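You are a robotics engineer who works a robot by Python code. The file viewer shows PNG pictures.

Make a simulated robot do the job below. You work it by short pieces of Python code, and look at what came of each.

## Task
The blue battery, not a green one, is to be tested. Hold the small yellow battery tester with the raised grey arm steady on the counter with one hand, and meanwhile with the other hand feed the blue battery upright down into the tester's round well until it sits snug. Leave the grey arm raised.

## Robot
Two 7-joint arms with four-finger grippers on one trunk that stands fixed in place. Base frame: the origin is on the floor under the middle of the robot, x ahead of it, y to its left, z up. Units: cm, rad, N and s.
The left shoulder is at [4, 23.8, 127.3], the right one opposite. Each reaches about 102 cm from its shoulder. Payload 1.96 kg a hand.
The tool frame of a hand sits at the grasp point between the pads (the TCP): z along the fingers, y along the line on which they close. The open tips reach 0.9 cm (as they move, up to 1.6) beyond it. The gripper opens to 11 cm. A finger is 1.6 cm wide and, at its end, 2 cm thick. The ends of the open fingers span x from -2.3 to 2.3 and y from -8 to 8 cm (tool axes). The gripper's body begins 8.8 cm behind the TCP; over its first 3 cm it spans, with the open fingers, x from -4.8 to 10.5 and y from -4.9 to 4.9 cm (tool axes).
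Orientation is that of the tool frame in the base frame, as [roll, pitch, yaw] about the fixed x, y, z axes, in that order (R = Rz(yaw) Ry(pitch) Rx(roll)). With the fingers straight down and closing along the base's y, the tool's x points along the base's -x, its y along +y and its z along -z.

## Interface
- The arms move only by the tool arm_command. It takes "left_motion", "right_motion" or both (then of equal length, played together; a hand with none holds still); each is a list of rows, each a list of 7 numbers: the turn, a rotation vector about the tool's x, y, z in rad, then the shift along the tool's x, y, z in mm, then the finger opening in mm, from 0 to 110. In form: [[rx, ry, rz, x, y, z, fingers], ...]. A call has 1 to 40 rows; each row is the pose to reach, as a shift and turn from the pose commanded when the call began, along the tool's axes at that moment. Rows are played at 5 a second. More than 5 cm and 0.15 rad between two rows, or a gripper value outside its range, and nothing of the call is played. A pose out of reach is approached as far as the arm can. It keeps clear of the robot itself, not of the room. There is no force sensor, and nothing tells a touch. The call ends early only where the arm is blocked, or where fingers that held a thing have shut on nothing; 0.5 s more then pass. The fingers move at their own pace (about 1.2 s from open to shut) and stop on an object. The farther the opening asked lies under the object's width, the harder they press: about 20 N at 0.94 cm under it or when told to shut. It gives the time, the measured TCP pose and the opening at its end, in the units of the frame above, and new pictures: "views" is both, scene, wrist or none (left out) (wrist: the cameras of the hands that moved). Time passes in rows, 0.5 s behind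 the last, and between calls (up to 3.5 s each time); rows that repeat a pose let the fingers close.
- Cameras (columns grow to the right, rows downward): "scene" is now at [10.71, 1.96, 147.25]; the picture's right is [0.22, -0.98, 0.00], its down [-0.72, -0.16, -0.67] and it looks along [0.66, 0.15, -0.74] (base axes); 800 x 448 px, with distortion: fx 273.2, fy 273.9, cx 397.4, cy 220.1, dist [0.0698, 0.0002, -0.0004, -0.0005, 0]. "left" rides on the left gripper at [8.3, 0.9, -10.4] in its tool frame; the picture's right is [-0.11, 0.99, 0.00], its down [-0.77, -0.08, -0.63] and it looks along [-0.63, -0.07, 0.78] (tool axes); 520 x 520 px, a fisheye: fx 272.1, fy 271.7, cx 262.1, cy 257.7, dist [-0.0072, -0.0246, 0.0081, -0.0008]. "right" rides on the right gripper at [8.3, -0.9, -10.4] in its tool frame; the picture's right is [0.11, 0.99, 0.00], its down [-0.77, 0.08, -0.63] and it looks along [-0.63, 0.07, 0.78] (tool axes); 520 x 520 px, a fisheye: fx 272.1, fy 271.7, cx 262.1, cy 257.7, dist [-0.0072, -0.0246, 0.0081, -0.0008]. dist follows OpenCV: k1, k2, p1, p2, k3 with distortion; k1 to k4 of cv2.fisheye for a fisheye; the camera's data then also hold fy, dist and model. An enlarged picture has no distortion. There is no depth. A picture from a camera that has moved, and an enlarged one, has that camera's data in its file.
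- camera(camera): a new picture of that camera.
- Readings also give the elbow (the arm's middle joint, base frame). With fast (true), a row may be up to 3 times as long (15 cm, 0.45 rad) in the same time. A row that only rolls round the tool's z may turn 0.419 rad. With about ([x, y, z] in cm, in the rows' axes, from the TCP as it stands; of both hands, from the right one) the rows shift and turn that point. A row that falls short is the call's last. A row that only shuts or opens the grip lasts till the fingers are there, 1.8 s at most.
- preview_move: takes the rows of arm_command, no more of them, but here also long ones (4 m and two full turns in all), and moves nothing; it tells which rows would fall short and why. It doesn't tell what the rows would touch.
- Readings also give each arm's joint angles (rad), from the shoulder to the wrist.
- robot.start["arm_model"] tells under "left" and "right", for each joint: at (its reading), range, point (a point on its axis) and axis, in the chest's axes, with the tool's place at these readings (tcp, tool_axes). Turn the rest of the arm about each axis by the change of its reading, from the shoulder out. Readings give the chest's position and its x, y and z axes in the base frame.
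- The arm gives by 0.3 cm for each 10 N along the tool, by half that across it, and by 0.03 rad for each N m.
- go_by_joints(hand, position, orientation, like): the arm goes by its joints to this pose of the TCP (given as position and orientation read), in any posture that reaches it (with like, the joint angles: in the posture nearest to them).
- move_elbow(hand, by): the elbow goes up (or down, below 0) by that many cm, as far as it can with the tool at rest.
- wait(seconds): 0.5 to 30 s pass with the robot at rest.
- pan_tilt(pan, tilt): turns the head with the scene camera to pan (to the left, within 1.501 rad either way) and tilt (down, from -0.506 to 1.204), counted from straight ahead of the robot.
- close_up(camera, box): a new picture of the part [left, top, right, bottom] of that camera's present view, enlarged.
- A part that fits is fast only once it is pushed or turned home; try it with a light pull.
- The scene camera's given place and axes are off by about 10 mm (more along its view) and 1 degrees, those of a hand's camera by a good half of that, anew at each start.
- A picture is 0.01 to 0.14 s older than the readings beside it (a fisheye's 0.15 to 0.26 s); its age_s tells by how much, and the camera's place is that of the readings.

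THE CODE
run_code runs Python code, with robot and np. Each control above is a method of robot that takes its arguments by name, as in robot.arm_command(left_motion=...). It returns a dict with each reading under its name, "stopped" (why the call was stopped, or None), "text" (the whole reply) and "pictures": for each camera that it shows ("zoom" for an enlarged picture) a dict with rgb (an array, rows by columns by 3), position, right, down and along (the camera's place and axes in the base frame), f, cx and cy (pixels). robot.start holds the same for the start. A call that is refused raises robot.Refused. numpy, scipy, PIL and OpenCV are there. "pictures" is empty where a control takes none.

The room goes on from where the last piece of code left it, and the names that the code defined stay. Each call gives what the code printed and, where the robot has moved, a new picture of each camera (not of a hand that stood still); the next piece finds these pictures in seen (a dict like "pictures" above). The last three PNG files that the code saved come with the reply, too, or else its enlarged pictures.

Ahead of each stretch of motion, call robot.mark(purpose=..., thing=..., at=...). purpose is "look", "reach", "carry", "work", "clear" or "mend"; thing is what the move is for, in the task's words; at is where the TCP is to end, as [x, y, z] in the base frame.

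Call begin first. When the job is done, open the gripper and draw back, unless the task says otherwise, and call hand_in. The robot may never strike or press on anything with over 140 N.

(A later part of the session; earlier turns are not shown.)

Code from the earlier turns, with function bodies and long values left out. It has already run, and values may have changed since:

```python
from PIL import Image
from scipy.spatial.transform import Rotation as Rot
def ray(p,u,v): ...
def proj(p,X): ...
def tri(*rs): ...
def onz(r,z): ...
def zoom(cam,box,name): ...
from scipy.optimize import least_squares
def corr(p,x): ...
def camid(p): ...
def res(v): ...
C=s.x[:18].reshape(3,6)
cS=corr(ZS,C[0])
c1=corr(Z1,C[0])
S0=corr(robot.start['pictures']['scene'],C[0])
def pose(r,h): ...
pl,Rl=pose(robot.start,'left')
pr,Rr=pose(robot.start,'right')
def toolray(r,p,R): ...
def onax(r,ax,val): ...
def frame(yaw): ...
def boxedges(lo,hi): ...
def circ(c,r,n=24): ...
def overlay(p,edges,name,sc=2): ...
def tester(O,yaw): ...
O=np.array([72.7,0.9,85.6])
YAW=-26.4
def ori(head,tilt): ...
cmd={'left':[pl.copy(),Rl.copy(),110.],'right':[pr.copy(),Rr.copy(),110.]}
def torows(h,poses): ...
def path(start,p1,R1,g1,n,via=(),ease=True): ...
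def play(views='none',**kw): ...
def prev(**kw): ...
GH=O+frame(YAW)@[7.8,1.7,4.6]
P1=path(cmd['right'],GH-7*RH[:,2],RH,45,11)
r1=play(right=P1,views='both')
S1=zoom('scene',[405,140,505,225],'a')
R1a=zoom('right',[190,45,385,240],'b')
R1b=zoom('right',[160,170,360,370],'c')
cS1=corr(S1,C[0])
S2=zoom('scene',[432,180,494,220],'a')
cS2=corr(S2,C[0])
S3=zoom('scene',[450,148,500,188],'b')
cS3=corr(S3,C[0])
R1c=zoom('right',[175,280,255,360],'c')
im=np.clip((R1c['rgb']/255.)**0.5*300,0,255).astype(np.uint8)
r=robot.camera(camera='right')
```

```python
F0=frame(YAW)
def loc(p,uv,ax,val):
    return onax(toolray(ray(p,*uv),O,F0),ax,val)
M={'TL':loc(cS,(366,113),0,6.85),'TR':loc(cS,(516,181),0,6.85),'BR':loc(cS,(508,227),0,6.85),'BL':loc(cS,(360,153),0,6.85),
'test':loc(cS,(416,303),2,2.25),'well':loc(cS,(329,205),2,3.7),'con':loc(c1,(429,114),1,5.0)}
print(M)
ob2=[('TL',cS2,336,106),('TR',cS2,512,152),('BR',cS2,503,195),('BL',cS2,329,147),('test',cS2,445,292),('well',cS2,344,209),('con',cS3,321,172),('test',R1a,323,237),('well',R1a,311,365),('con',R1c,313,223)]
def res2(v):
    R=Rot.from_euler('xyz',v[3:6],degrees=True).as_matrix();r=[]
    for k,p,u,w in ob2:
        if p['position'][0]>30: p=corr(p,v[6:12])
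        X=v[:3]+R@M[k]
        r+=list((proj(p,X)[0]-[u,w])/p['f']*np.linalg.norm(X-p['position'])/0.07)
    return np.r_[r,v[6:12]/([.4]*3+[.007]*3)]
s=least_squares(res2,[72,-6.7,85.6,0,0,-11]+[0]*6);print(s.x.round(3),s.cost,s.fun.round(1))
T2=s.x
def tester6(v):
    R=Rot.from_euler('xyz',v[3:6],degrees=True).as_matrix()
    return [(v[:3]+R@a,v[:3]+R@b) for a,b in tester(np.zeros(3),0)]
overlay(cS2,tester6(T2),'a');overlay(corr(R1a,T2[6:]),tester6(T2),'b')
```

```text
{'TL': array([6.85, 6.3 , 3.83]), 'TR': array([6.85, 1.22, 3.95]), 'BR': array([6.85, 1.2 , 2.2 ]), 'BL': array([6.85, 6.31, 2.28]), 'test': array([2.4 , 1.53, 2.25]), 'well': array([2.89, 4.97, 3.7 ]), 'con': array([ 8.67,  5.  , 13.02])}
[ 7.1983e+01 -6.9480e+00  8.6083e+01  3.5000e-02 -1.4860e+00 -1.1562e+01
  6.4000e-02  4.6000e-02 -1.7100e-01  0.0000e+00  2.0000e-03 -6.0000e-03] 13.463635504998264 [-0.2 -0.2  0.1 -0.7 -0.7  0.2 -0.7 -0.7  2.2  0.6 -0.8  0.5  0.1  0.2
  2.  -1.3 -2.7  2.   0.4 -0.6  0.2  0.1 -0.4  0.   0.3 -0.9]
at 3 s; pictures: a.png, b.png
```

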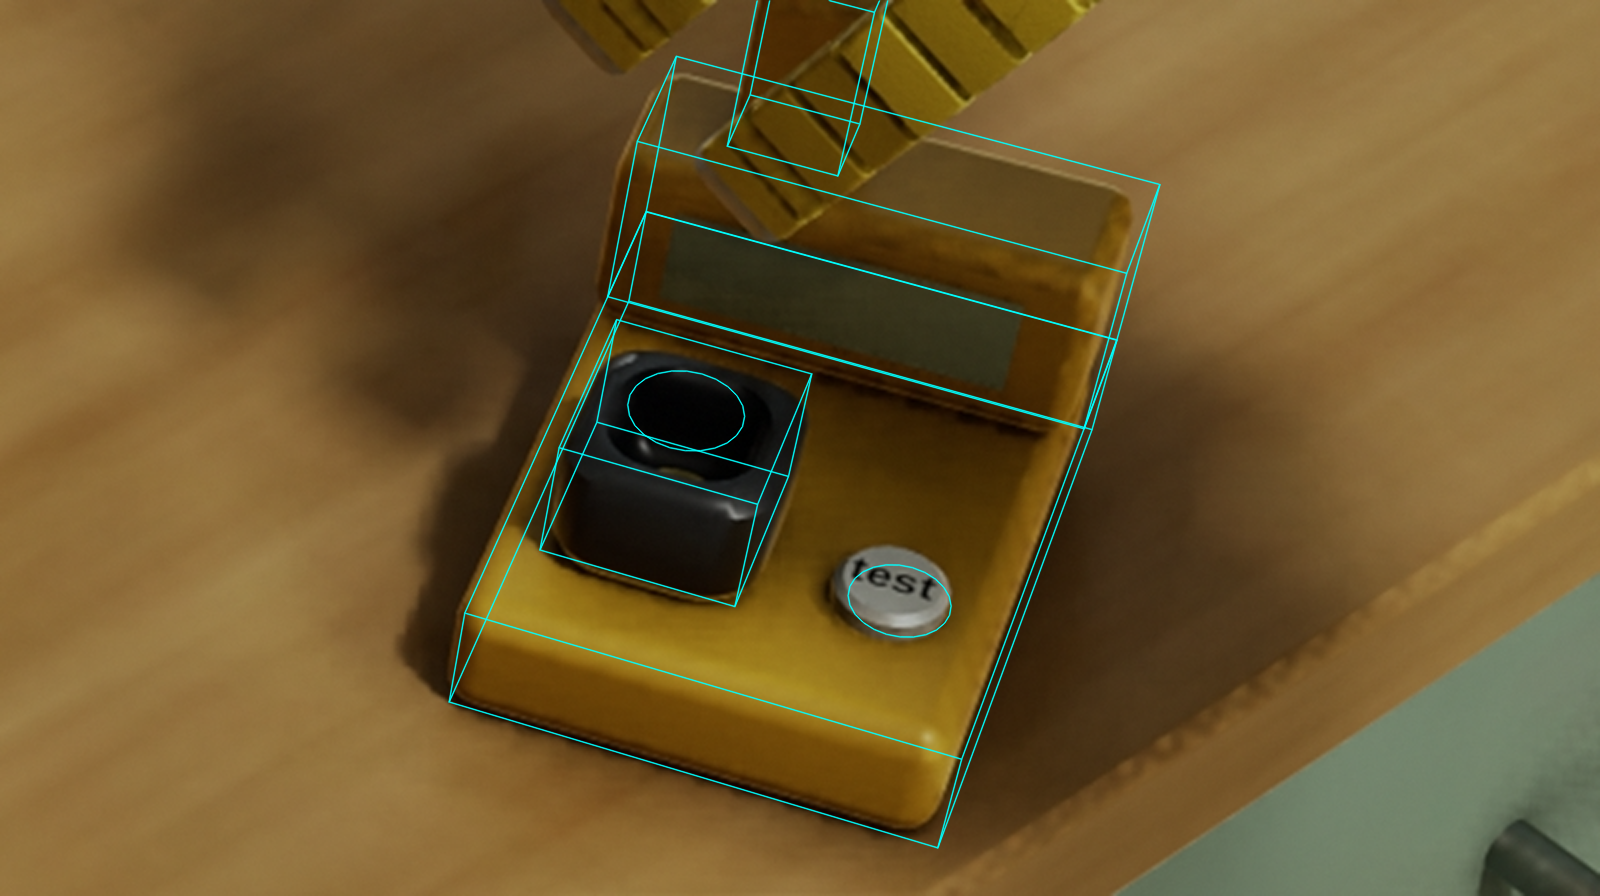

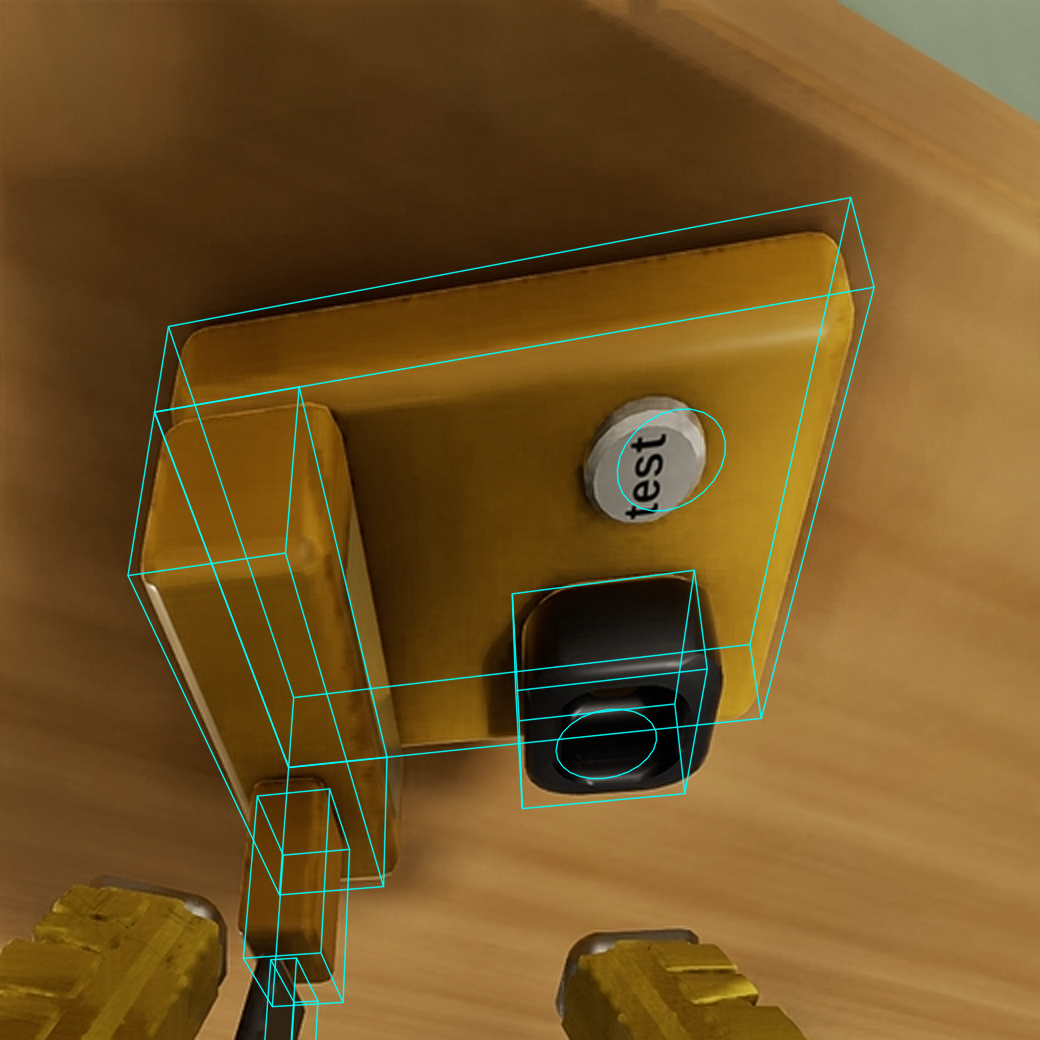

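```python
p1,Rr1=pose(r1,'right')
for n,a,x in [('near+ inner',(392,130),2.1),('near+ inner far',(388,165),1.0),('near+ outer',(472,113),2.3),('far+ inner',(363,238),-1.0),('far+ inner far',(361,262),-2.1),('near- inner',(165,105),2.1),('near- inner far',(167,145),1.0),('near- outer',(85,77),2.3),('far- inner',(161,215),-1.0)]:
    print(n,onax(toolray(ray(R1b,*a),p1,Rr1),0,x))
for n,a in [('far tip a',(139,352)),('far tip b',(172,391)),('near tip a',(217,436))]:
    print(n,onax(toolray(ray(cS3,*a),p1,Rr1),1,4.1))
for n,a in [('near tip a',(349,80)),('near tip b',(384,120))]:
    print(n,onax(toolray(ray(cS2,*a),p1,Rr1),1,4.1))
for n,a in [('screw',(513,67)),('screw',(444,126)),('screw',(600,163)),('screw',(530,219)),('f',(389,147)),('f',(414,174)),('f',(477,242)),('f',(501,269))]:
    print(n,onax(toolray(ray(cS3,*a),p1,Rr1),1,4.8))
O2=np.array([72.0,-6.75,86.1]);YAW2=-11.5;F2=frame(YAW2)
for n,a,w in [('disp top back right',(72,292),4.7),('disp top front right',(155,280),4.7),('disp top front left',(192,438),4.7),('base FR',(418,115),0.1),('base BR',(92,165),0.1),('disp bot front right',(168,203),1.9),('disp bot back right',(82,212),1.9)]:
    print(n,onax(toolray(ray(R1a,*a),O2,F2),2,w))
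```

```text
near+ inner [2.1  2.33 0.53]
near+ inner far [1.   2.56 0.93]
near+ outer [2.3  4.11 1.22]
far+ inner [-1.    2.41  0.79]
far+ inner far [-2.1   2.63  1.17]
near- inner [ 2.1  -2.26  0.65]
near- inner far [ 1.   -2.24  0.92]
near- outer [ 2.3  -3.91  1.11]
far- inner [-1.   -2.37  1.01]
far tip a [-2.26  4.1   1.48]
far tip b [-0.91  4.1   1.55]
near tip a [0.76 4.1  1.45]
near tip a [0.74 4.1  1.44]
near tip b [2.15 4.1  1.48]
screw [ -1.53   4.8  -13.38]
screw [ -1.54   4.8  -10.98]
screw [  1.34   4.8  -13.36]
screw [  1.35   4.8  -10.99]
f [-2.01  4.8  -9.46]
f [-1.15  4.8  -9.46]
f [ 1.    4.8  -9.48]
f [ 1.84  4.8  -9.46]
disp top back right [8.9  0.32 4.7 ]
disp top front right [6.66 0.25 4.7 ]
disp top front left [6.83 7.1  4.7 ]
base FR [0.02 0.09 0.1 ]
base BR [8.84 0.02 0.1 ]
disp bot front right [6.51 0.23 1.9 ]
disp bot back right [8.94 0.14 1.9 ]
at 3 s; pictures: none, as the robot has not moved
```

```python
from scipy.spatial import cKDTree
def boxpts(lo,hi,d=0.25):
    ax=[np.linspace(a,b,max(2,int((b-a)/d)+1)) for a,b in zip(lo,hi)]
    G=np.stack(np.meshgrid(*ax,indexing='ij'),-1).reshape(-1,3)
    return G[(np.isclose(G,lo)|np.isclose(G,hi)).any(1)]
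def grip_pts(g):
    P=[];a=np.array([2.7,-8.3]);c=np.array([g/20,0.8]);b=a+4.6*np.array([np.sin(.33),np.cos(.33)])
    for t in np.linspace(0,1,36):
        q=(1-t)**2*a+2*t*(1-t)*b+t*t*c; d=(1-t)*(b-a)+t*(c-b); d/=np.linalg.norm(d); n=np.array([d[1],-d[0]])
        for s in np.linspace(0,2.6-.75*t,7):
            for x in (.7,1.1,1.5,1.9,2.3):
                y,z=q+s*n; z=min(z,1.55)
                P+=[[x,y,z],[-x,y,z],[x,-y,z],[-x,-y,z]]
    return np.vstack([P,boxpts([-2.8,-4.9,-14.5],[2.8,4.9,-8.8],.5),boxpts([-4.8,-2.5,-15],[-2.8,2.5,-9],.5),boxpts([7,-2.6,-13],[10.5,2.6,-8.8],.5),boxpts([-4.5,-4.5,-27],[4.5,4.5,-15],.8)])
def gw(ps): return ps[0]+grip_pts(ps[2])@ps[1].T
armR=Rot.from_euler('y',10,degrees=True).as_matrix()
parts={'base':boxpts([0,0,0],[8.9,7.1,1.75]),'disp':boxpts([6.65,.2,1.75],[8.9,7.1,4.7]),'post':boxpts([7.1,4.2,4.7],[8.5,5.8,7.6]),'well':boxpts([1.4,3.5,1.75],[4.35,6.4,3.7]),'btn':boxpts([1.7,.7,1.75],[3.2,2.2,2.3]),
'arm':np.vstack([boxpts([-.2,-.7,0],[.2,.7,7.2],.15),boxpts([.2,-.7,6.7],[1.5,.7,7.2],.15)])@armR.T+[7.8,4.9,7.8]}
trees={k:cKDTree(O2+v@F2.T) for k,v in parts.items()}
def clear(ps):
    G=gw(ps); return {k:round(float(t.query(G)[0].min()),2) for k,t in trees.items()}
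print(F2.T@(np.array([81.01,-3.7,99.49])-O2))
RH=ori(YAW2+90,22); GH=O2+F2@[7.78,1.65,4.2]
pre=GH-3.3*RH[:,2]
P2=path(cmd['right'],pre,RH,32,7,via=[cmd['right'][0]+[0.1,-2.5,-1.0]])
for ps in [cmd['right']]+P2+[[GH,RH,32],[GH,RH,22]]: print(ps[0].round(1),clear(ps))
prev(right=P2+path(P2[-1],GH,RH,32,3))
```

```text
[ 8.22104939  4.78507544 13.39      ]
[78.9 -4.2 96.3] {'base': 5.96, 'disp': 3.13, 'post': 1.78, 'well': 4.02, 'btn': 5.62, 'arm': 0.32}
[78.9 -4.6 96.1] {'base': 5.8, 'disp': 3.01, 'post': 1.91, 'well': 3.86, 'btn': 5.35, 'arm': 0.42}
[79.  -5.2 95.8] {'base': 5.48, 'disp': 2.77, 'post': 1.87, 'well': 3.69, 'btn': 4.93, 'arm': 0.58}
[79.1 -6.  95.3] {'base': 5.03, 'disp': 2.42, 'post': 1.79, 'well': 3.7, 'btn': 4.48, 'arm': 0.79}
[79.2 -6.7 94.7] {'base': 4.49, 'disp': 2.08, 'post': 1.55, 'well': 3.61, 'btn': 3.96, 'arm': 1.09}
[79.4 -7.3 94.1] {'base': 3.96, 'disp': 1.88, 'post': 1.37, 'well': 3.38, 'btn': 3.62, 'arm': 1.49}
[79.6 -7.7 93.6] {'base': 3.59, 'disp': 1.68, 'post': 1.48, 'well': 3.1, 'btn': 3.5, 'arm': 1.8}
[79.7 -7.9 93.4] {'base': 3.41, 'disp': 1.54, 'post': 1.62, 'well': 2.91, 'btn': 3.44, 'arm': 1.97}
[80.  -6.7 90.3] {'base': 0.18, 'disp': 0.47, 'post': 0.97, 'well': 0.07, 'btn': 1.03, 'arm': 1.47}
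[80.  -6.7 90.3] {'base': 0.19, 'disp': 0.05, 'post': 0.55, 'well': 0.28, 'btn': 1.37, 'arm': 1.47}
every row is in reach
at 3 s; pictures: scene
```

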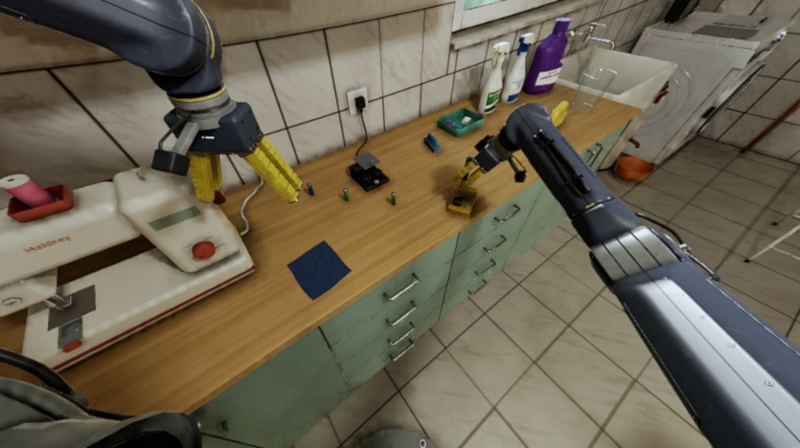

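```python
robot.mark(purpose='reach',thing='yellow battery tester',at=GH.round(1).tolist())
r2=play(right=P2,views='both')
R2a=zoom('right',[170,70,400,300],'a')
S4=zoom('scene',[425,150,505,220],'b')
```

```text
right at [79.8  -7.78 93.45] err [0.09 0.12 0.09] [ 0.003 -0.    -0.003] gap 3.39 elbow [45.58, -27.66, 112.3] [1.173, 0.143, -0.812, 0.761, 1.667, -1.785, -0.4]
stopped None t 4.6
at 5 s; pictures: scene, right, a.png, b.png
```

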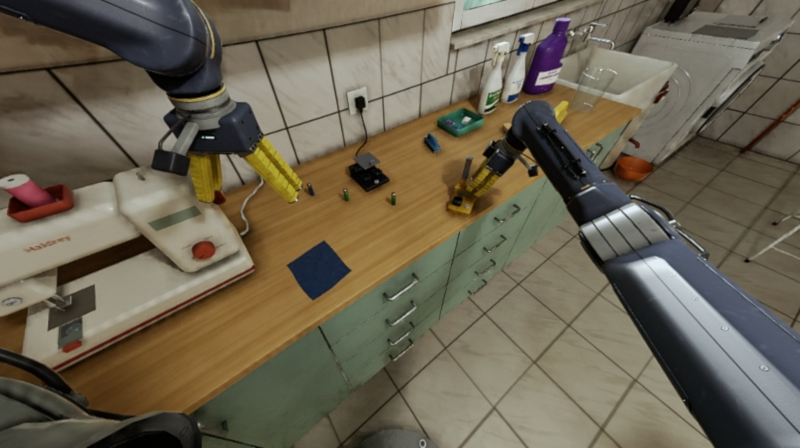

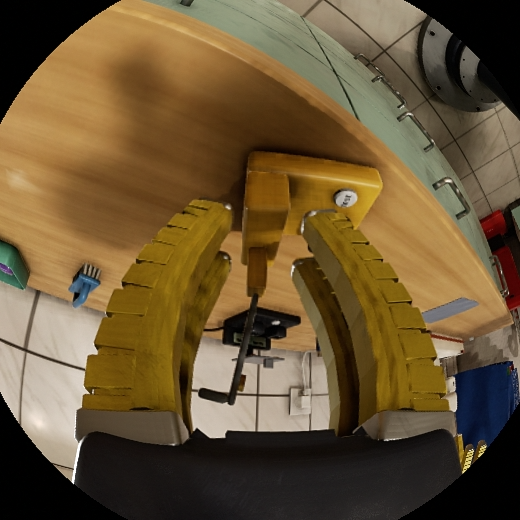

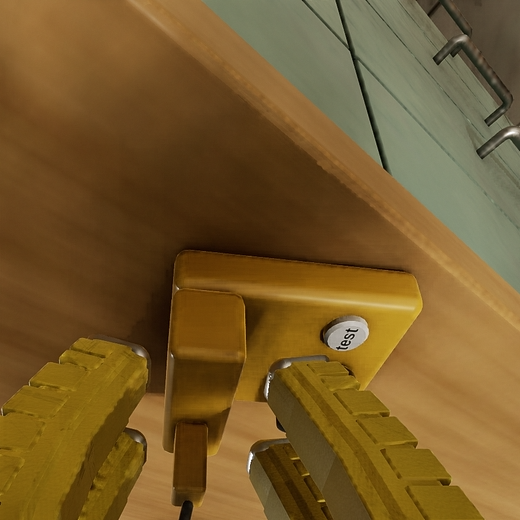

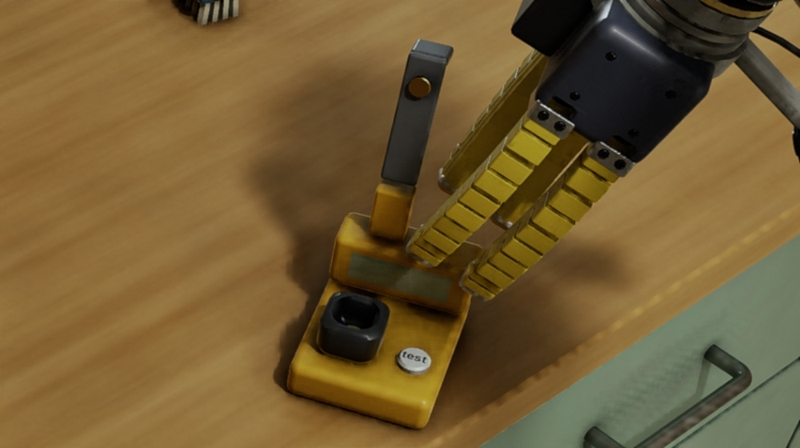

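```python
p2,Rr2=pose(r2,'right')
for n,a,w in [('disp top back right',(168,358),4.6),('disp top front right',(246,360),4.6),('disp top back left',(164,448),4.6),('disp top front left',(220,453),4.6),('base FR',(416,272),0.1),('base BR',(175,249),0.1),('disp bot front right',(244,293),1.9),('disp bot back right',(173,289),1.9)]:
    X=onax(toolray(ray(R2a,*a),O2,F2),2,w); print(n,X,(Rr2.T@(O2+F2@X-p2)).round(2))
print('test',tri(ray(R2a,347,336),ray(R1a,323,237)),tri(ray(R2a,347,336),ray(corr(S4,C[0]),414,357.5)))
for n,a,x in [('near+ inner',(268,375),2.1),('near+ inner far',(266,400),1.0),('near+ outer',(327,356),2.3),('near- inner',(149,360),2.1),('near- inner far',(148,388),1.0),('near- outer',(90,336),2.3)]:
    print(n,onax(toolray(ray(R2a,*a),p2,Rr2),0,x))
print(F2.T@(p2-O2))
```

```text
disp top back right [8.78 0.55 4.6 ] [ 1.03 -0.93  2.55]
disp top front right [6.28 0.28 4.6 ] [1.29 1.57 2.45]
disp top back left [8.7  6.85 4.6 ] [-4.8  -0.83  4.93]
disp top front left [6.19 6.89 4.6 ] [-4.83  1.68  4.94]
base FR [-0.05 -0.17  0.1 ] [3.42 7.89 6.44]
base BR [ 8.87 -0.02  0.1 ] [ 3.26 -1.03  6.5 ]
disp bot front right [6.37 0.02 1.9 ] [2.55 1.47 4.85]
disp bot back right [8.81 0.17 1.9 ] [ 2.4  -0.97  4.91]
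test (array([74.54, -5.86, 88.34]), [0.11, 0.11]) (array([74.55, -5.86, 88.38]), [0.14, 0.14])
near+ inner [2.1  1.85 0.23]
near+ inner far [1.   2.07 0.67]
near+ outer [2.3  3.68 1.29]
near- inner [ 2.1  -1.41  0.42]
near- inner far [ 1.   -1.42  0.73]
near- outer [ 2.3  -3.11  1.08]
[7.84876167 0.54574744 7.35      ]
at 5 s; pictures: none, as the robot has not moved
```

```python
GH=O2+F2@[7.68,1.58,4.2]
robot.mark(purpose='reach',thing='yellow battery tester',at=GH.round(1).tolist())
P3=path(cmd['right'],GH,RH,28,4)
for a,g in zip(P3,(32,28,28,28)): a[2]=g
P3+=[[GH,RH,14]]
r3=play(right=P3,views='both')
R3a=zoom('right',[190,150,400,360],'a')
S5=zoom('scene',[425,150,505,220],'b')
```

```text
right at [79.82 -6.7  90.32] err [-0.02  0.03  0.02] [0.    0.001 0.001] gap 2.34 elbow [45.38, -25.89, 111.59] [1.157, 0.103, -0.815, 0.682, 1.613, -1.712, -0.473]
stopped None t 6.5
at 7 s; pictures: scene, right, a.png, b.png
```

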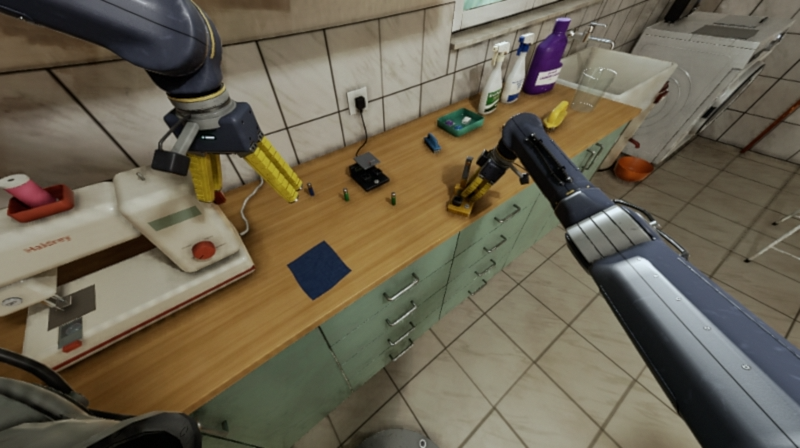

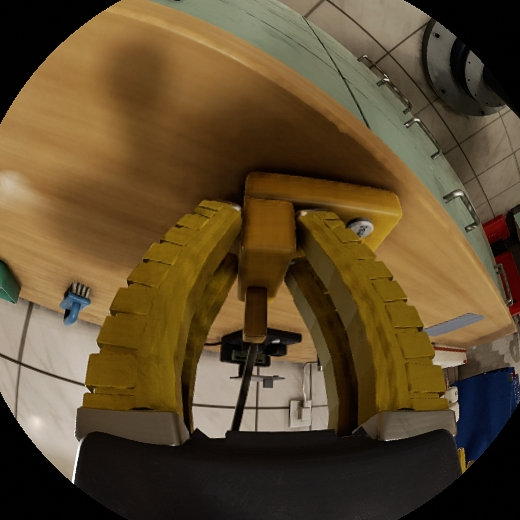

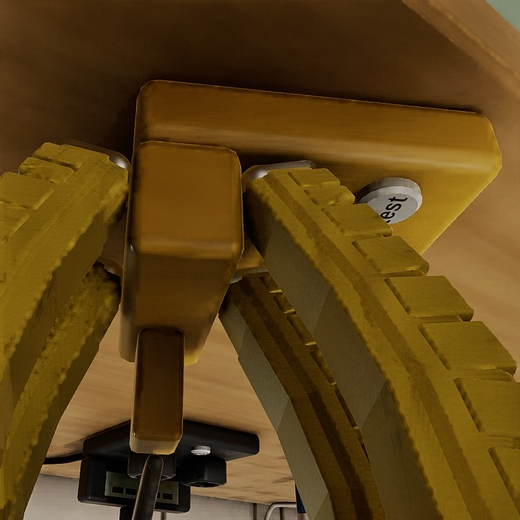

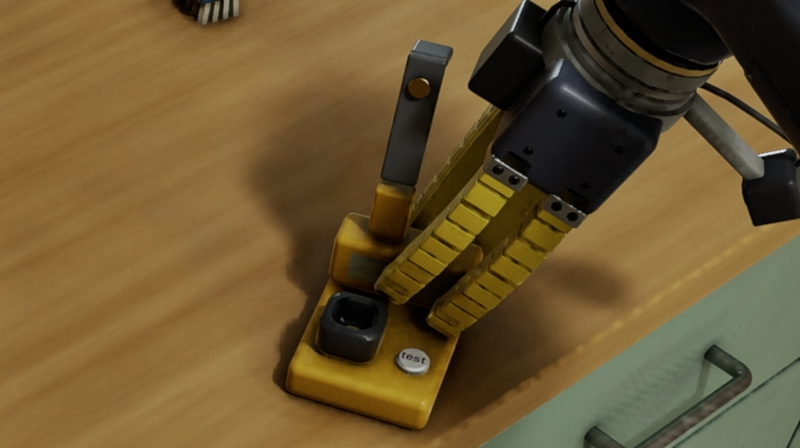

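```python
AM=robot.start['arm_model']['left'];CH=np.array(robot.start['chest position'])
def fk(q):
    R=np.eye(3);t=np.zeros(3);pts=[]
    for i in range(7):
        p=np.array(AM['point'][i]);pts.append(R@p+t+CH)
        Ri=Rot.from_rotvec(np.array(AM['axis'][i])*(q[i]-AM['at'][i])).as_matrix()
        t=R@(p-Ri@p)+t;R=R@Ri
    return R@AM['tcp']+t+CH,R@np.array(AM['tool_axes']).T,np.array(pts)
lo,hi=np.array(AM['range']).T
def ik(p,R,q0,w=0.3):
    def f(q):
        a,b,_=fk(q);return np.r_[a-p,30*Rot.from_matrix(b@R.T).as_rotvec(),w*(q-q0)]
    s=least_squares(f,np.clip(q0,lo+.06,hi-.06),bounds=(lo+.05,hi-.05));return s.x,np.linalg.norm(s.fun[:6])
q0=np.array(AM['at'])
rng=np.random.default_rng(0)
for name,p,R in [('pre',[66,46,99],ori(-20,25)),('pick',[70.5,45.7,89.5],ori(-20,25)),('ins',[75.4,-1,91.5],ori(-80,25))]:
    print(name);S=set()
    for i in range(25):
        q,e=ik(np.array(p),R,rng.uniform(lo,hi),0.02)
        if e<.1:
            for _ in range(15): q,e=ik(np.array(p),R,q+.2*(q0-q),0.1)
            key=tuple((q/.5).round())
            if key not in S: S.add(key);print(q.round(2),round(e,2),fk(q)[2][3].round(),np.abs(q-q0).max().round(2))
n=np.array([.642,.766,0])
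for uv in [(257,40),(100,58),(400,14),(300,0)]:
    o,d=ray(S0,*uv);print((o+d*((np.array([86,56.4,0])-o)@n)/(d@n)).round())
L0=robot.start['pictures']['left']
print('knob',tri(ray(S0,204,249),ray(L0,413,149)))
print('corner',tri(ray(S0,255,268),ray(L0,346,146)))
```

```text
pre
[ 0.74  0.9  -0.45  1.62  1.66 -1.84  0.58] 0.0 [ 25.  57. 108.] 1.45
[-0.93  2.52  0.04  1.62 -0.3   0.25  2.39] 0.0 [ 35.  50. 146.] 2.7
[ 1.24  1.12 -1.31  1.62 -2.14  1.31  2.92] 0.0 [ 25.  62. 121.] 4.54
[2.03 0.08 2.52 1.62 1.3  0.89 0.94] 0.0 [ 44.  29. 145.] 2.42
[0.65 0.5  0.11 1.62 2.81 2.47 1.84] 0.0 [30. 45. 99.] 3.67
[ 1.74 -0.17  2.03  1.62  1.44  1.48  0.82] 0.0 [ 48.  19. 133.] 2.68
pick
[ 1.71 -0.02  2.34  1.38  1.47  1.08  0.98] 0.0 [ 48.  25. 131.] 2.36
[ 1.29  0.99 -1.59  1.38 -1.97  1.    2.95] 0.0 [ 30.  59. 120.] 4.37
[ 0.73  0.79 -0.53  1.38  1.47 -1.6   0.35] 0.0 [ 28.  54. 105.] 1.56
[1.79 0.07 2.5  1.38 1.4  0.91 1.  ] 0.0 [ 48.  29. 134.] 2.28
[0.65 0.34 0.22 1.38 2.81 2.14 1.83] 0.0 [32. 39. 96.] 3.34
[ 1.39 -0.19  1.75  1.38  1.67  1.62  0.98] 0.0 [ 47.  19. 119.] 2.82
ins
[ 1.06  0.08 -0.77  0.95  1.58 -1.78 -0.26] 0.0 [ 44.  25. 108.] 2.27
[ 1.7   0.03 -2.52  0.95 -0.52  0.81  1.8 ] 0.0 [ 48.  23. 130.] 2.92
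[ 0.93 -0.18 -0.12  0.95  2.81  2.12  1.32] 0.0 [ 41.  16. 104.] 3.32
[ 86.  56. 125.]
[ 62.  77. 126.]
[122.  26. 125.]
[ 97.  47. 132.]
knob (array([ 36.71,  49.78, 100.14]), [0.09, 0.09])
corner (array([41.28, 46.71, 86.78]), [0.13, 0.13])
at 7 s; pictures: none, as the robot has not moved
```

```python
print('pin',tri(ray(S0,141,175),ray(L0,517,273)))
for z in (103,108):
    print([onz(ray(S0,*uv),z) for uv in [(114,178),(185,165),(40,200),(14,182),(0,215),(0,262)]])
def ikz(p,R,q,ez):
    def f(x):
        a,b,P=fk(x);return np.r_[a-p,30*Rot.from_matrix(b@R.T).as_rotvec(),.2*(P[3][2]-ez)]
    s=least_squares(f,q,bounds=(lo+.03,hi-.03));return s.x,np.linalg.norm(s.fun)
TILT=25
Bt=np.array([71.95,45.15,90.9])
for head in (-20,-45,-70):
  RL=ori(head,TILT);GL=Bt-[0,0,.9]-RL@[-1.5,0,.4];PL=GL-9*RL[:,2]
  q=np.array([0.74,0.9,-0.45,1.62,1.66,-1.84,0.58])
  for ez in (112,118,124,130):
    q,e=ikz(PL,RL,q,ez);qp,_=ik(GL,RL,q,.05)
    T=[fk(q0+(q-q0)*s) for s in np.linspace(0,1,9)]
    d=(PL-pl)/np.linalg.norm(PL-pl)
    print(head,ez,q.round(2),round(e,2),'elbow',fk(q)[2][3].round(),fk(qp)[2][3].round(),'dev',round(max(np.linalg.norm(np.cross(t[0]-pl,d)) for t in T),1))
    if ez==124: print([t[0].round().tolist() for t in T])
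```

```text
pin (array([ 40.34,  55.36, 115.72]), [0.07, 0.07])
[array([ 49.9,  81.5, 103. ]), array([ 58.37,  69.94, 103.  ]), array([ 40.15,  88.65, 103.  ]), array([ 43.83,  99.55, 103.  ]), array([ 35.  ,  90.83, 103.  ]), array([ 25.88,  78.12, 103.  ])]
[array([ 45.5 ,  72.61, 108.  ]), array([ 53.01,  62.34, 108.  ]), array([ 36.83,  78.96, 108.  ]), array([ 40.1 ,  88.65, 108.  ]), array([ 32.25,  80.89, 108.  ]), array([ 24.15,  69.6 , 108.  ])]
-20 112 [ 0.85  0.99 -0.69  1.57  1.67 -1.63  0.5 ] 0.0 elbow [ 25.  59. 112.] [ 28.  56. 108.] dev 18.7
-20 118 [ 1.09  1.09 -1.1   1.57  1.71 -1.39  0.48] 0.0 elbow [ 25.  62. 118.] [ 28.  58. 114.] dev 19.0
-20 124 [ 1.42  1.12 -1.59  1.57  1.77 -1.15  0.44] 0.0 elbow [ 26.  62. 124.] [ 30.  59. 120.] dev 19.2
[[40.0, 34.0, 116.0], [43.0, 43.0, 118.0], [43.0, 50.0, 117.0], [44.0, 56.0, 113.0], [46.0, 58.0, 108.0], [50.0, 57.0, 103.0], [55.0, 54.0, 99.0], [61.0, 50.0, 97.0], [67.0, 47.0, 98.0]]
-20 130 [ 1.75  1.08 -2.08  1.57  1.85 -0.92  0.38] 0.0 elbow [ 27.  61. 130.] [ 32.  58. 126.] dev 18.5
-45 112 [ 0.9   0.93 -0.64  1.33  1.89 -1.74 -0.08] 0.0 elbow [ 28.  58. 112.] [ 30.  54. 108.] dev 20.5
-45 118 [ 1.13  1.04 -1.08  1.33  2.   -1.47 -0.17] 0.0 elbow [ 27.  60. 118.] [ 30.  57. 114.] dev 20.1
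-45 124 [ 1.43  1.07 -1.6   1.33  2.13 -1.23 -0.28] 0.0 elbow [ 28.  61. 124.] [ 31.  58. 120.] dev 19.6
[[40.0, 34.0, 116.0], [43.0, 43.0, 118.0], [44.0, 51.0, 117.0], [45.0, 57.0, 114.0], [47.0, 59.0, 108.0], [51.0, 59.0, 103.0], [56.0, 56.0, 99.0], [62.0, 52.0, 97.0], [68.0, 49.0, 98.0]]
-45 130 [ 1.74  1.03 -2.11  1.33  2.33 -1.   -0.44] 0.0 elbow [ 29.  60. 130.] [ 33.  57. 126.] dev 18.4
-70 112 [ 1.    0.76 -0.49  0.97  1.99 -2.1  -0.53] 0.0 elbow [ 34.  53. 112.] [ 34.  50. 108.] dev 25.5
-70 118 [ 1.2   0.9  -1.06  0.97  2.21 -1.76 -0.68] 0.0 elbow [ 32.  56. 118.] [ 34.  54. 114.] dev 23.2
-70 124 [ 1.46  0.93 -1.64  0.97  2.46 -1.5  -0.85] 0.0 elbow [ 33.  57. 124.] [ 35.  55. 120.] dev 21.5
[[40.0, 34.0, 116.0], [44.0, 44.0, 119.0], [44.0, 53.0, 117.0], [45.0, 60.0, 113.0], [47.0, 62.0, 106.0], [51.0, 61.0, 100.0], [57.0, 57.0, 96.0], [63.0, 53.0, 95.0], [70.0, 50.0, 98.0]]
-70 130 [ 1.72  0.87 -2.23  0.97  2.8  -1.28 -1.07] 0.0 elbow [ 34.  56. 130.] [ 37.  53. 125.] dev 19.8
at 7 s; pictures: none, as the robot has not moved
```

```python
Sm=zoom('scene',[0,140,290,380],'a')
Lm=zoom('left',[320,40,520,330],'b')
Rm=zoom('right',[380,200,520,420],'c')
```

```text
at 7 s; pictures: a.png, b.png, c.png
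```

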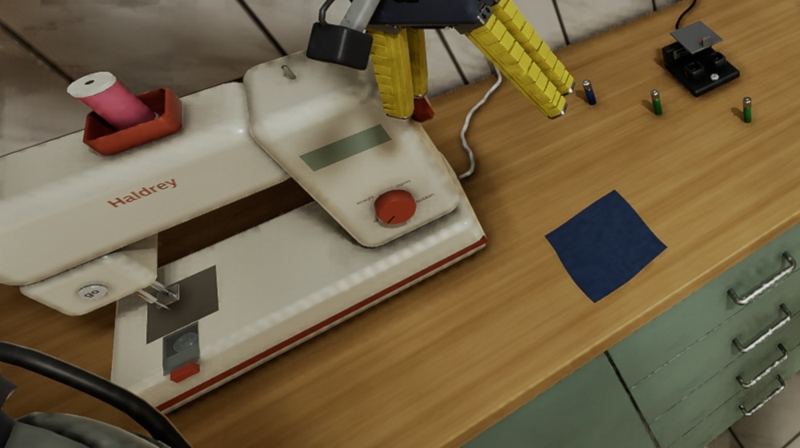

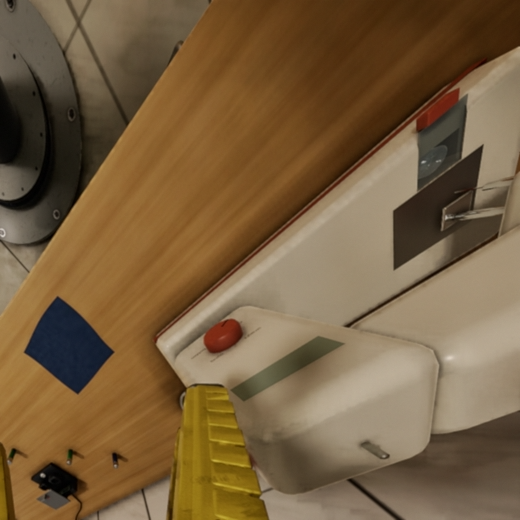

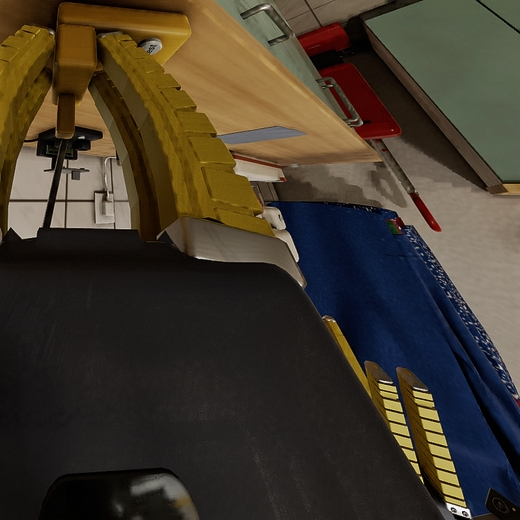

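```python
cSm=corr(Sm,C[0])
a=onz(ray(cSm,487,245),86.3);b=onz(ray(cSm,162,416),86.3);print(a,b)
for nme,u,v in [('top front left',(247,128),(432,348)),('top back left',(247,72),(427,448)),('disp R',(390,138),(231,390)),('pin',(284,68),(386,456))]: print(nme,tri(ray(cSm,*u),ray(Lm,*v)))
e1=(b-a)/np.linalg.norm(b-a);e2=np.array([e1[1],-e1[0],0]);SM=np.stack([e1,e2,[0,0,1]],1);SMo=a
print(SM,onax(toolray(ray(cSm,93,85),a,SM),1,7),onax(toolray(ray(cSm,428,112),a,SM),1,9),onax(toolray(ray(Lm,285,493),a,SM),2,27.5))
def dbox(P,lo_,hi_):
    L=(P-SMo)@SM;return np.linalg.norm(np.maximum(0,np.maximum(lo_-L,L-hi_)),axis=1)
def dsew(P): return np.minimum.reduce([dbox(P,[0,0,0],[40,18,28.5]),dbox(P,[-4,4,12],[0,14,28]),dbox(P,[15,3,28],[28,13,35]),dbox(P,[5,4,28],[8,8,31])])
GP=grip_pts(110)[::7]
def evalq(q):
    p,R,P=fk(q);G=p+GP@R.T
    A=np.vstack([np.linspace(P[1],P[3],10),np.linspace(P[3],P[5],10)])
    W=np.array([86,56.4,0])@n
    return dsew(G).min(),dsew(A).min()-7,min((W-G@n).min(),(W-A@n).min()-7),G[:,2].min()
print('now',np.round(evalq(q0),1))
out=[]
for pos in [(66,44,106),(66,42,112),(64,38,108),(64,36,114),(60,34,110),(58,30,110),(64,30,110)]:
  for head in (-20,10):
    for tilt in (25,45):
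      q=np.array([0.74,0.9,-0.45,1.62,1.66,-1.84,0.58])
      for ez in (118,124,130,136,142):
        q,e=ikz(np.array(pos),ori(head,tilt),q,ez)
        if e>.1: continue
        E=np.array([evalq(q0+(q-q0)*s) for s in np.linspace(0,1,21)]).min(0)
        out.append((min(E[:3]),pos,head,tilt,ez,E.round(1),q.round(2)))
for pos in sorted(set(o[1] for o in out)):
  for t in (25,45):
    for o in sorted([o for o in out if o[1]==pos and o[3]==t],key=lambda o:-o[0])[:2]: print(o[1:])
```

```text
[41.03 46.6  86.3 ] [13.63 69.24 86.3 ]
top front left (array([ 33.71,  54.67, 113.87]), [0.37, 0.37])
top back left (array([ 40.28,  61.3 , 114.62]), [0.09, 0.09])
disp R (array([ 40.14,  48.54, 107.84]), [0.01, 0.01])
pin (array([ 40.3 ,  55.71, 116.08]), [0.11, 0.11])
[[-0.77088967  0.63696869  0.        ]
 [ 0.63696869  0.77088967  0.        ]
 [ 0.          0.          1.        ]] [18.12  7.   33.27] [-2.16  9.   17.09] [ 0.34 11.98 27.5 ]
now [  5.5  20.5  37.6 115.4]
((58, 30, 110), -20, 25, 136, array([  0. ,  -1.8,  27.2, 101.6]), array([ 1.97,  1.03, -2.  ,  2.09,  1.76, -1.25,  1.1 ]))
((58, 30, 110), -20, 25, 142, array([  0. ,  -2.3,  27.5, 100.1]), array([ 2.2 ,  0.94, -2.33,  2.09,  1.74, -1.02,  1.06]))
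((58, 30, 110), -20, 45, 136, array([  0. ,  -0.5,  28.2, 100.9]), array([ 2.08,  1.12, -2.24,  2.26,  1.12, -0.89,  1.34]))
((58, 30, 110), -20, 45, 142, array([ 0. , -0.8, 28.1, 99.2]), array([ 2.28,  1.02, -2.54,  2.26,  0.97, -0.74,  1.49]))
((60, 34, 110), -20, 25, 130, array([  0. ,  -2.3,  25.7, 103.1]), array([ 1.7 ,  1.1 , -1.64,  1.99,  1.82, -1.43,  0.99]))
((60, 34, 110), 10, 25, 136, array([  0. ,  -2.4,  27. , 100.6]), array([ 1.95,  0.99, -1.98,  2.04,  1.72, -1.48,  1.71]))
((60, 34, 110), -20, 45, 130, array([  0. ,  -1.4,  25.6, 103.1]), array([ 1.77,  1.23, -1.86,  2.16,  1.3 , -0.97,  1.06]))
((60, 34, 110), 10, 45, 136, array([ 0. , -1.6, 27.2, 99. ]), array([ 1.99,  1.02, -2.14,  2.25,  1.18, -1.42,  2.03]))
((64, 30, 110), -20, 25, 136, array([  0. ,  -3.9,  24.6, 100.2]), array([ 1.92,  0.94, -1.98,  1.89,  1.81, -1.22,  0.97]))
((64, 30, 110), -20, 25, 130, array([  0. ,  -4.1,  24.2, 101.8]), array([ 1.67,  0.97, -1.62,  1.89,  1.81, -1.44,  1.02]))
((64, 30, 110), -20, 45, 130, array([  0. ,  -2.8,  25.2, 101.9]), array([ 1.72,  1.1 , -1.8 ,  2.08,  1.28, -1.  ,  1.13]))
((64, 30, 110), -20, 45, 136, array([  0. ,  -3. ,  26.9, 100. ]), array([ 2.  ,  1.04, -2.18,  2.08,  1.19, -0.82,  1.22]))
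((64, 36, 114), -20, 25, 136, array([  0. ,  -2.1,  22.3, 103.3]), array([ 1.97,  1.04, -1.92,  1.83,  1.94, -1.31,  0.82]))
((64, 36, 114), 10, 25, 136, array([  0. ,  -2.4,  23.7, 102.5]), array([ 1.93,  0.98, -1.87,  1.88,  1.83, -1.56,  1.57]))
((64, 36, 114), -20, 45, 130, array([  0. ,  -1.4,  22.1, 105.8]), array([ 1.73,  1.21, -1.7 ,  2.01,  1.49, -1.03,  0.88]))
((64, 36, 114), 10, 45, 136, array([  0. ,  -1.6,  23.9, 101.5]), array([ 1.98,  1.04, -2.02,  2.11,  1.3 , -1.39,  1.83]))
((64, 38, 108), -20, 25, 130, array([  0. ,  -3.7,  20.7, 101.1]), array([ 1.71,  1.09, -1.72,  1.82,  1.82, -1.32,  0.79]))
((64, 38, 108), 10, 25, 130, array([  0. ,  -4.1,  22.1, 100.2]), array([ 1.69,  1.03, -1.7 ,  1.89,  1.7 , -1.56,  1.55]))
((64, 38, 108), 10, 45, 136, array([ 0. , -3. , 22.3, 97. ]), array([ 2.  ,  1.03, -2.24,  2.1 ,  1.1 , -1.22,  1.89]))
((64, 38, 108), 10, 45, 130, array([ 0. , -3. , 22.3, 99.2]), array([ 1.73,  1.1 , -1.87,  2.1 ,  1.16, -1.38,  1.79]))
((66, 42, 112), -20, 25, 130, array([  0. ,  -2.8,  16.4, 104. ]), array([ 1.69,  1.1 , -1.6 ,  1.7 ,  1.94, -1.44,  0.68]))
((66, 42, 112), 10, 25, 130, array([  0. ,  -3.2,  17.8, 103.1]), array([ 1.68,  1.05, -1.58,  1.77,  1.79, -1.64,  1.41]))
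((66, 42, 112), -20, 45, 130, array([  0. ,  -2.6,  16.5, 104.6]), array([ 1.77,  1.25, -1.8 ,  1.87,  1.58, -0.89,  0.63]))
((66, 42, 112), 10, 45, 130, array([  0. ,  -2.6,  18. , 102.6]), array([ 1.72,  1.15, -1.75,  2.  ,  1.27, -1.36,  1.59]))
((66, 44, 106), -20, 25, 130, array([ 0. , -4.6, 14.9, 99.4]), array([ 1.72,  1.12, -1.81,  1.67,  1.87, -1.22,  0.56]))
((66, 44, 106), 10, 25, 130, array([ 0. , -4.9, 16.2, 98.6]), array([ 1.71,  1.07, -1.79,  1.76,  1.67, -1.41,  1.34]))
((66, 44, 106), 10, 45, 130, array([ 0. , -5. , 16.5, 97.9]), array([ 1.76,  1.15, -1.96,  1.97,  1.1 , -1.16,  1.62]))
((66, 44, 106), 10, 45, 124, array([  0. ,  -5. ,  16.5, 100.4]), array([ 1.39,  1.18, -1.48,  1.97,  1.14, -1.32,  1.52]))
at 7 s; pictures: none, as the robot has not moved
```

```python
robot.mark(purpose='look',thing='free space for the left arm on its way to the blue battery',at=pl.tolist())
rh=robot.pan_tilt(pan=0.85,tilt=0.15)
SH=rh['pictures']['scene'];print({a:b for a,b in SH.items() if a!='rgb'},rh['right_finger_gap'])
```

```text
{'position': array([  9.1 ,   8.09, 154.22]), 'right': array([ 0.7522, -0.6589,  0.    ]), 'down': array([-0.0993, -0.1133, -0.9886]), 'along': array([ 0.6514,  0.7436, -0.1507]), 'f': 273.2, 'cx': 397.4, 'cy': 220.1, 'fy': 273.9, 'dist': array([ 0.0698,  0.0002, -0.0004, -0.0005,  0.    ]), 'model': 'radial', 'age_s': 0.021} 2.34
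at 8 s; pictures: scene
```

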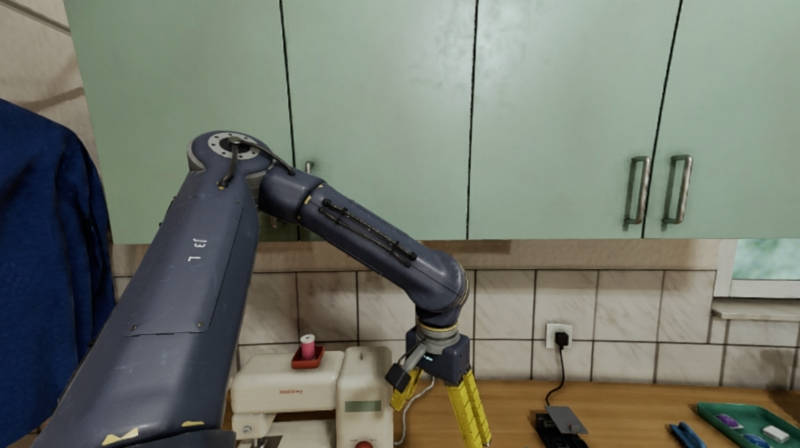

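```python
def flat(r): o,d=r;d=d*[1,1,0];return o*[1,1,0],d/np.linalg.norm(d)
print('coat',tri(flat(ray(SH,112,280)),flat(ray(Rm,280,215))))
print('spool',tri(ray(SH,307,338),ray(cSm,93,85)),'pin',tri(ray(SH,361,352),ray(Lm,386,456)))
print('tray',tri(ray(SH,291,364),ray(cSm,84,143)),'head L',tri(ray(SH,247,429),ray(cSm,91,292)))
def onn(r,val): o,d=r;return o+d*(val-o@n)/(d@n)
print('drawer handle len',np.linalg.norm(onn(ray(S0,386,297),39.5)-onn(ray(S0,417,277),39.5)))
for v in (60,64,68): print(v,onn(ray(SH,467,239),v).round(1),'handle',onn(ray(SH,645,157),v-3).round(1),onn(ray(SH,639,224),v-3).round(1),onn(ray(SH,308,162),v-3).round(1))
# does a minimum-norm IK explain the right elbow's drop?
AMl=AM;AM=robot.start['arm_model']['right'];q=np.array(AM['at'])
for ps in path([pr,Rr,0],P1[-1][0],P1[-1][1],0,40): q,_=ik(ps[0],ps[1],q,.3)
print(q.round(2),r1['right_joint angles'])
q=np.array(r1['right_joint angles'])
for ps in P2+P3: q,_=ik(ps[0],ps[1],q,.3)
print(q.round(2),r3['right_joint angles'])
AM=AMl
```

```text
coat (array([ 2.6 , 94.31,  0.  ]), [0.0, 0.0])
spool (array([ 31.54,  63.78, 119.44]), [0.06, 0.06]) pin (array([ 40.46,  56.14, 115.94]), [0.06, 0.06])
tray (array([ 26.44,  58.99, 118.54]), [0.15, 0.15]) head L (array([ 19.83,  65.96, 104.38]), [0.07, 0.07])
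drawer handle len 11.615259614229373
60 [ 50.3  36.2 143.4] handle [ 68.3  17.1 157.1] [ 68.8  16.7 146.6] [ 27.9  51.  156.7]
64 [ 53.8  38.5 142.5] handle [ 73.6  17.9 157.4] [ 74.1  17.5 145.9] [ 29.6  54.9 156.9]
68 [ 57.2  40.8 141.6] handle [ 78.9  18.8 157.7] [ 79.4  18.3 145.2] [ 31.2  58.7 157.1]
[ 1.1   0.21 -0.82  1.06  1.59 -1.64 -0.04] [1.094, 0.201, -0.801, 1.063, 1.578, -1.656, -0.028]
[ 1.16  0.1  -0.82  0.68  1.61 -1.71 -0.48] [1.157, 0.103, -0.815, 0.682, 1.613, -1.712, -0.473]
at 8 s; pictures: none, as the robot has not moved
```

```python
import time
from scipy.optimize import minimize
AX=np.array(AM['axis']);AX/=np.linalg.norm(AX,axis=1)[:,None];PT=np.array(AM['point']);TA=np.array(AM['tool_axes']).T
KX=np.array([[[0,-a[2],a[1]],[a[2],0,-a[0]],[-a[1],a[0],0]] for a in AX]);KK=KX@KX
def fkv(Q):
    N=len(Q);R=np.tile(np.eye(3),(N,1,1));t=np.zeros((N,3));pts=[]
    for i in range(7):
        pts.append(R@PT[i]+t+CH);th=(Q[:,i]-q0[i])[:,None,None]
        Ri=np.eye(3)+np.sin(th)*KX[i]+(1-np.cos(th))*KK[i]
        t=np.einsum('nij,nj->ni',R,PT[i]-Ri@PT[i])+t;R=R@Ri
    return R@np.array(AM['tcp'])+t+CH,R@TA,np.stack(pts,1)
GS=np.array([[x,y*s_,z] for x in(-2.3,2.3) for s_ in(-1,1) for y,z in((8,.9),(6.8,-4),(5.5,-8.8),(4.9,-14))]+[[10.5,y,z] for y in(-2.6,2.6) for z in(-8.8,-13)]+[[-4.8,0,-9],[0,0,1]])
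def sbox(L,lo_,hi_):
    d=np.maximum(np.array(lo_)-L,L-np.array(hi_));return np.linalg.norm(np.maximum(d,0),axis=-1)+np.minimum(d.max(-1),0)
def sdf(P):
    L=(P-SMo)@SM;N=np.stack([P@n,P@[-n[1],n[0],0],P[...,2]],-1)
    return {'sew':np.minimum.reduce([sbox(L,[0,0,-50],[36,18,7]),sbox(L,[0,1,-50],[34,16,28.5]),sbox(L,[-4,4,12],[0,14,26]),sbox(L,[14,2,20],[23,11,33.5]),sbox(L,[5,5,20],[8,8,30])]),
    'cab':np.minimum.reduce([sbox(N,[63.5,-200,142],[200,200,300]),sbox(N,[60.5,21,145],[70,32,158]),sbox(N,[60.5,-55,145],[70,-43,158]),98.4-N[...,0]]),
    'cnt':P[...,2]-91,'self':sbox(P,[-15,-14,60],[16,14,165])}
def clr(Q):
    p,R,P=fkv(Q);G=p[:,None]+np.einsum('nij,kj->nki',R,GS)
    s=np.linspace(0,1,9)[None,:,None]
    A=np.concatenate([P[:,2:3]*(1-s)+P[:,3:4]*s,P[:,3:4]*(1-s)+P[:,5:6]*s,(p-R[:,:,2]*17)[:,None]],1)
    X=np.concatenate([G,A],1);rad=np.r_[np.zeros(len(GS)),np.full(9,7.),np.linspace(7,5.5,9),4.5]
    return {k:(v-rad).min(1) for k,v in sdf(X).items()},p,R,P
print({k:v.round(1) for k,v in clr(q0[None])[0].items()})
ss=np.linspace(0,1,15)[:,None]
def segcost(qa,qb,m=4):
    c,p,R,P=clr(qa+(qb-qa)*ss)
    pen=sum((np.maximum(0,(m if k!='cab' else np.minimum(m,0+ss[:,0]*30+(0 if qa is q0 else 9)))-v)**2).sum() for k,v in c.items())
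    d=p[-1]-p[0];tt=np.clip((p-p[0])@d/(d@d+1e-9),0,1);dev=np.linalg.norm(p-p[0]-tt[:,None]*d,axis=1).max()
    sink=min(p[0,2],p[-1,2])-p[:,2].min()
    pen+=max(0,dev-17)**2+max(0,sink-3.5)**2
    return 5*pen+np.linalg.norm(np.diff(p,axis=0),axis=1).sum()+8*np.linalg.norm(np.diff(R,axis=0),axis=(1,2)).sum()+5*np.linalg.norm(qb-qa)
def pickpose(head,tilt):
    RL=ori(head,tilt);return Bt-[0,0,.9]-RL@[-1.5,0,.4],RL
for head in (-70,-45,-20,10,40):
    GL,RL=pickpose(head,25);q=np.array([0.74,0.9,-0.45,1.62,1.66,-1.84,0.58])
    for ez in (100,110,120,126,130,134,138):
        q,e=ikz(GL,RL,q,ez);c=clr(q[None])
        if e<.3 and c[0]['sew'][0]>1: print(head,ez,q.round(2),c[3][0,3].round(),{k:round(v[0],1) for k,v in c[0].items()})
```

```text
{'sew': array([5.4]), 'cab': array([-0.3]), 'cnt': array([24.2]), 'self': array([12.2])}
10 134 [ 1.82  0.76 -2.54  1.49  1.51 -0.63  1.27] [ 37.  53. 133.] {'sew': np.float64(1.8), 'cab': np.float64(2.0), 'cnt': np.float64(-3.0), 'self': np.float64(11.9)}
40 130 [ 1.71  0.73 -2.32  1.45  1.52 -1.05  1.93] [ 38.  52. 130.] {'sew': np.float64(3.0), 'cab': np.float64(5.0), 'cnt': np.float64(-3.1), 'self': np.float64(11.6)}
40 134 [ 1.81  0.65 -2.54  1.46  1.57 -0.89  1.93] [ 40.  49. 133.] {'sew': np.float64(5.1), 'cab': np.float64(1.7), 'cnt': np.float64(-3.0), 'self': np.float64(10.8)}
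at 8 s; pictures: none, as the robot has not moved
```

```python
_sdf=sdf
def sdf(P):
    d=_sdf(P);N=np.stack([P@n,P@[-n[1],n[0],0],P[...,2]],-1)
    d['cnt']=np.minimum.reduce([sbox(N,[39,-200,0],[200,200,86.1]),sbox(P,[71,32,80],[73,34,91]),sbox(P,[72,16,80],[74.5,18.5,91]),sbox(P,[77,21,80],[90,35,94])])
    return d
WELL=O2+F2@[2.87,4.95,3.7];print(WELL)
def inspose(head,tilt,h=0):
    RL=ori(head,tilt);return WELL+[0,0,-1.8+4.1+h]-RL@[-1.5,0,.4],RL
def follow(q,poses):
    Q=[];E=0
    for ps in poses:
        q,e=ik(ps[0],ps[1],q,.3);Q.append(q);E=max(E,e)
    return np.array(Q),E
cands=[]
t0=time.time()
for head in (-40,-10,20,50):
    GL,RL=pickpose(head,25);S=set()
    for i in range(70):
        q,e=ik(GL,RL,rng.uniform(lo,hi),0.02)
        if e>.1: continue
        c=clr(q[None]);m=min(c[0]['sew'][0],c[0]['cab'][0],c[0]['self'][0],c[0]['cnt'][0]+3)
        key=tuple((q/.7).round())
        if m>3 and key not in S:
            S.add(key);cands.append((head,q));print(len(cands)-1,head,q.round(2),c[3][0,3].round(),{k:round(float(v[0]),1) for k,v in c[0].items()})
print(time.time()-t0)
```

```text
[75.79925518 -2.47155868 89.8       ]
0 -40 [1.7  0.07 2.35 1.24 1.26 1.24 0.73] [ 48.  29. 131.] {'sew': 4.3, 'cab': 8.4, 'cnt': 1.8, 'self': 3.7}
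1 -40 [ 1.65  0.02  2.24  1.24 -1.06 -1.35 -1.68] [ 48.  27. 129.] {'sew': 4.5, 'cab': 9.6, 'cnt': 1.8, 'self': 3.1}
2 -40 [ 1.76  0.14  2.52  1.24 -1.4  -1.08 -1.77] [ 47.  32. 133.] {'sew': 4.1, 'cab': 5.4, 'cnt': 1.8, 'self': 4.7}
3 -40 [1.76 0.15 2.52 1.24 1.15 1.08 0.79] [ 47.  32. 133.] {'sew': 4.1, 'cab': 5.4, 'cnt': 1.8, 'self': 4.7}
4 -10 [1.81 0.03 2.52 1.44 1.49 0.81 1.14] [ 48.  27. 135.] {'sew': 5.2, 'cab': 6.7, 'cnt': 1.8, 'self': 3.2}
5 20 [ 0.63  0.18  0.24  1.5   0.71 -2.12  0.77] [32. 32. 94.] {'sew': 3.9, 'cab': 12.8, 'cnt': 1.2, 'self': 5.1}
6 20 [0.67 0.06 0.4  1.5  2.24 2.1  2.31] [34. 28. 95.] {'sew': 5.7, 'cab': 12.8, 'cnt': 1.7, 'self': 3.6}
7 50 [0.71 0.04 0.29 1.41 2.01 2.12 2.87] [35. 27. 96.] {'sew': 9.6, 'cab': 16.7, 'cnt': 1.8, 'self': 3.3}
8 50 [ 0.71  0.04  0.3   1.41  0.32 -2.12  1.18] [35. 26. 96.] {'sew': 9.7, 'cab': 16.7, 'cnt': 1.8, 'self': 3.3}
30.277544021606445
at 8 s; pictures: none, as the robot has not moved
```

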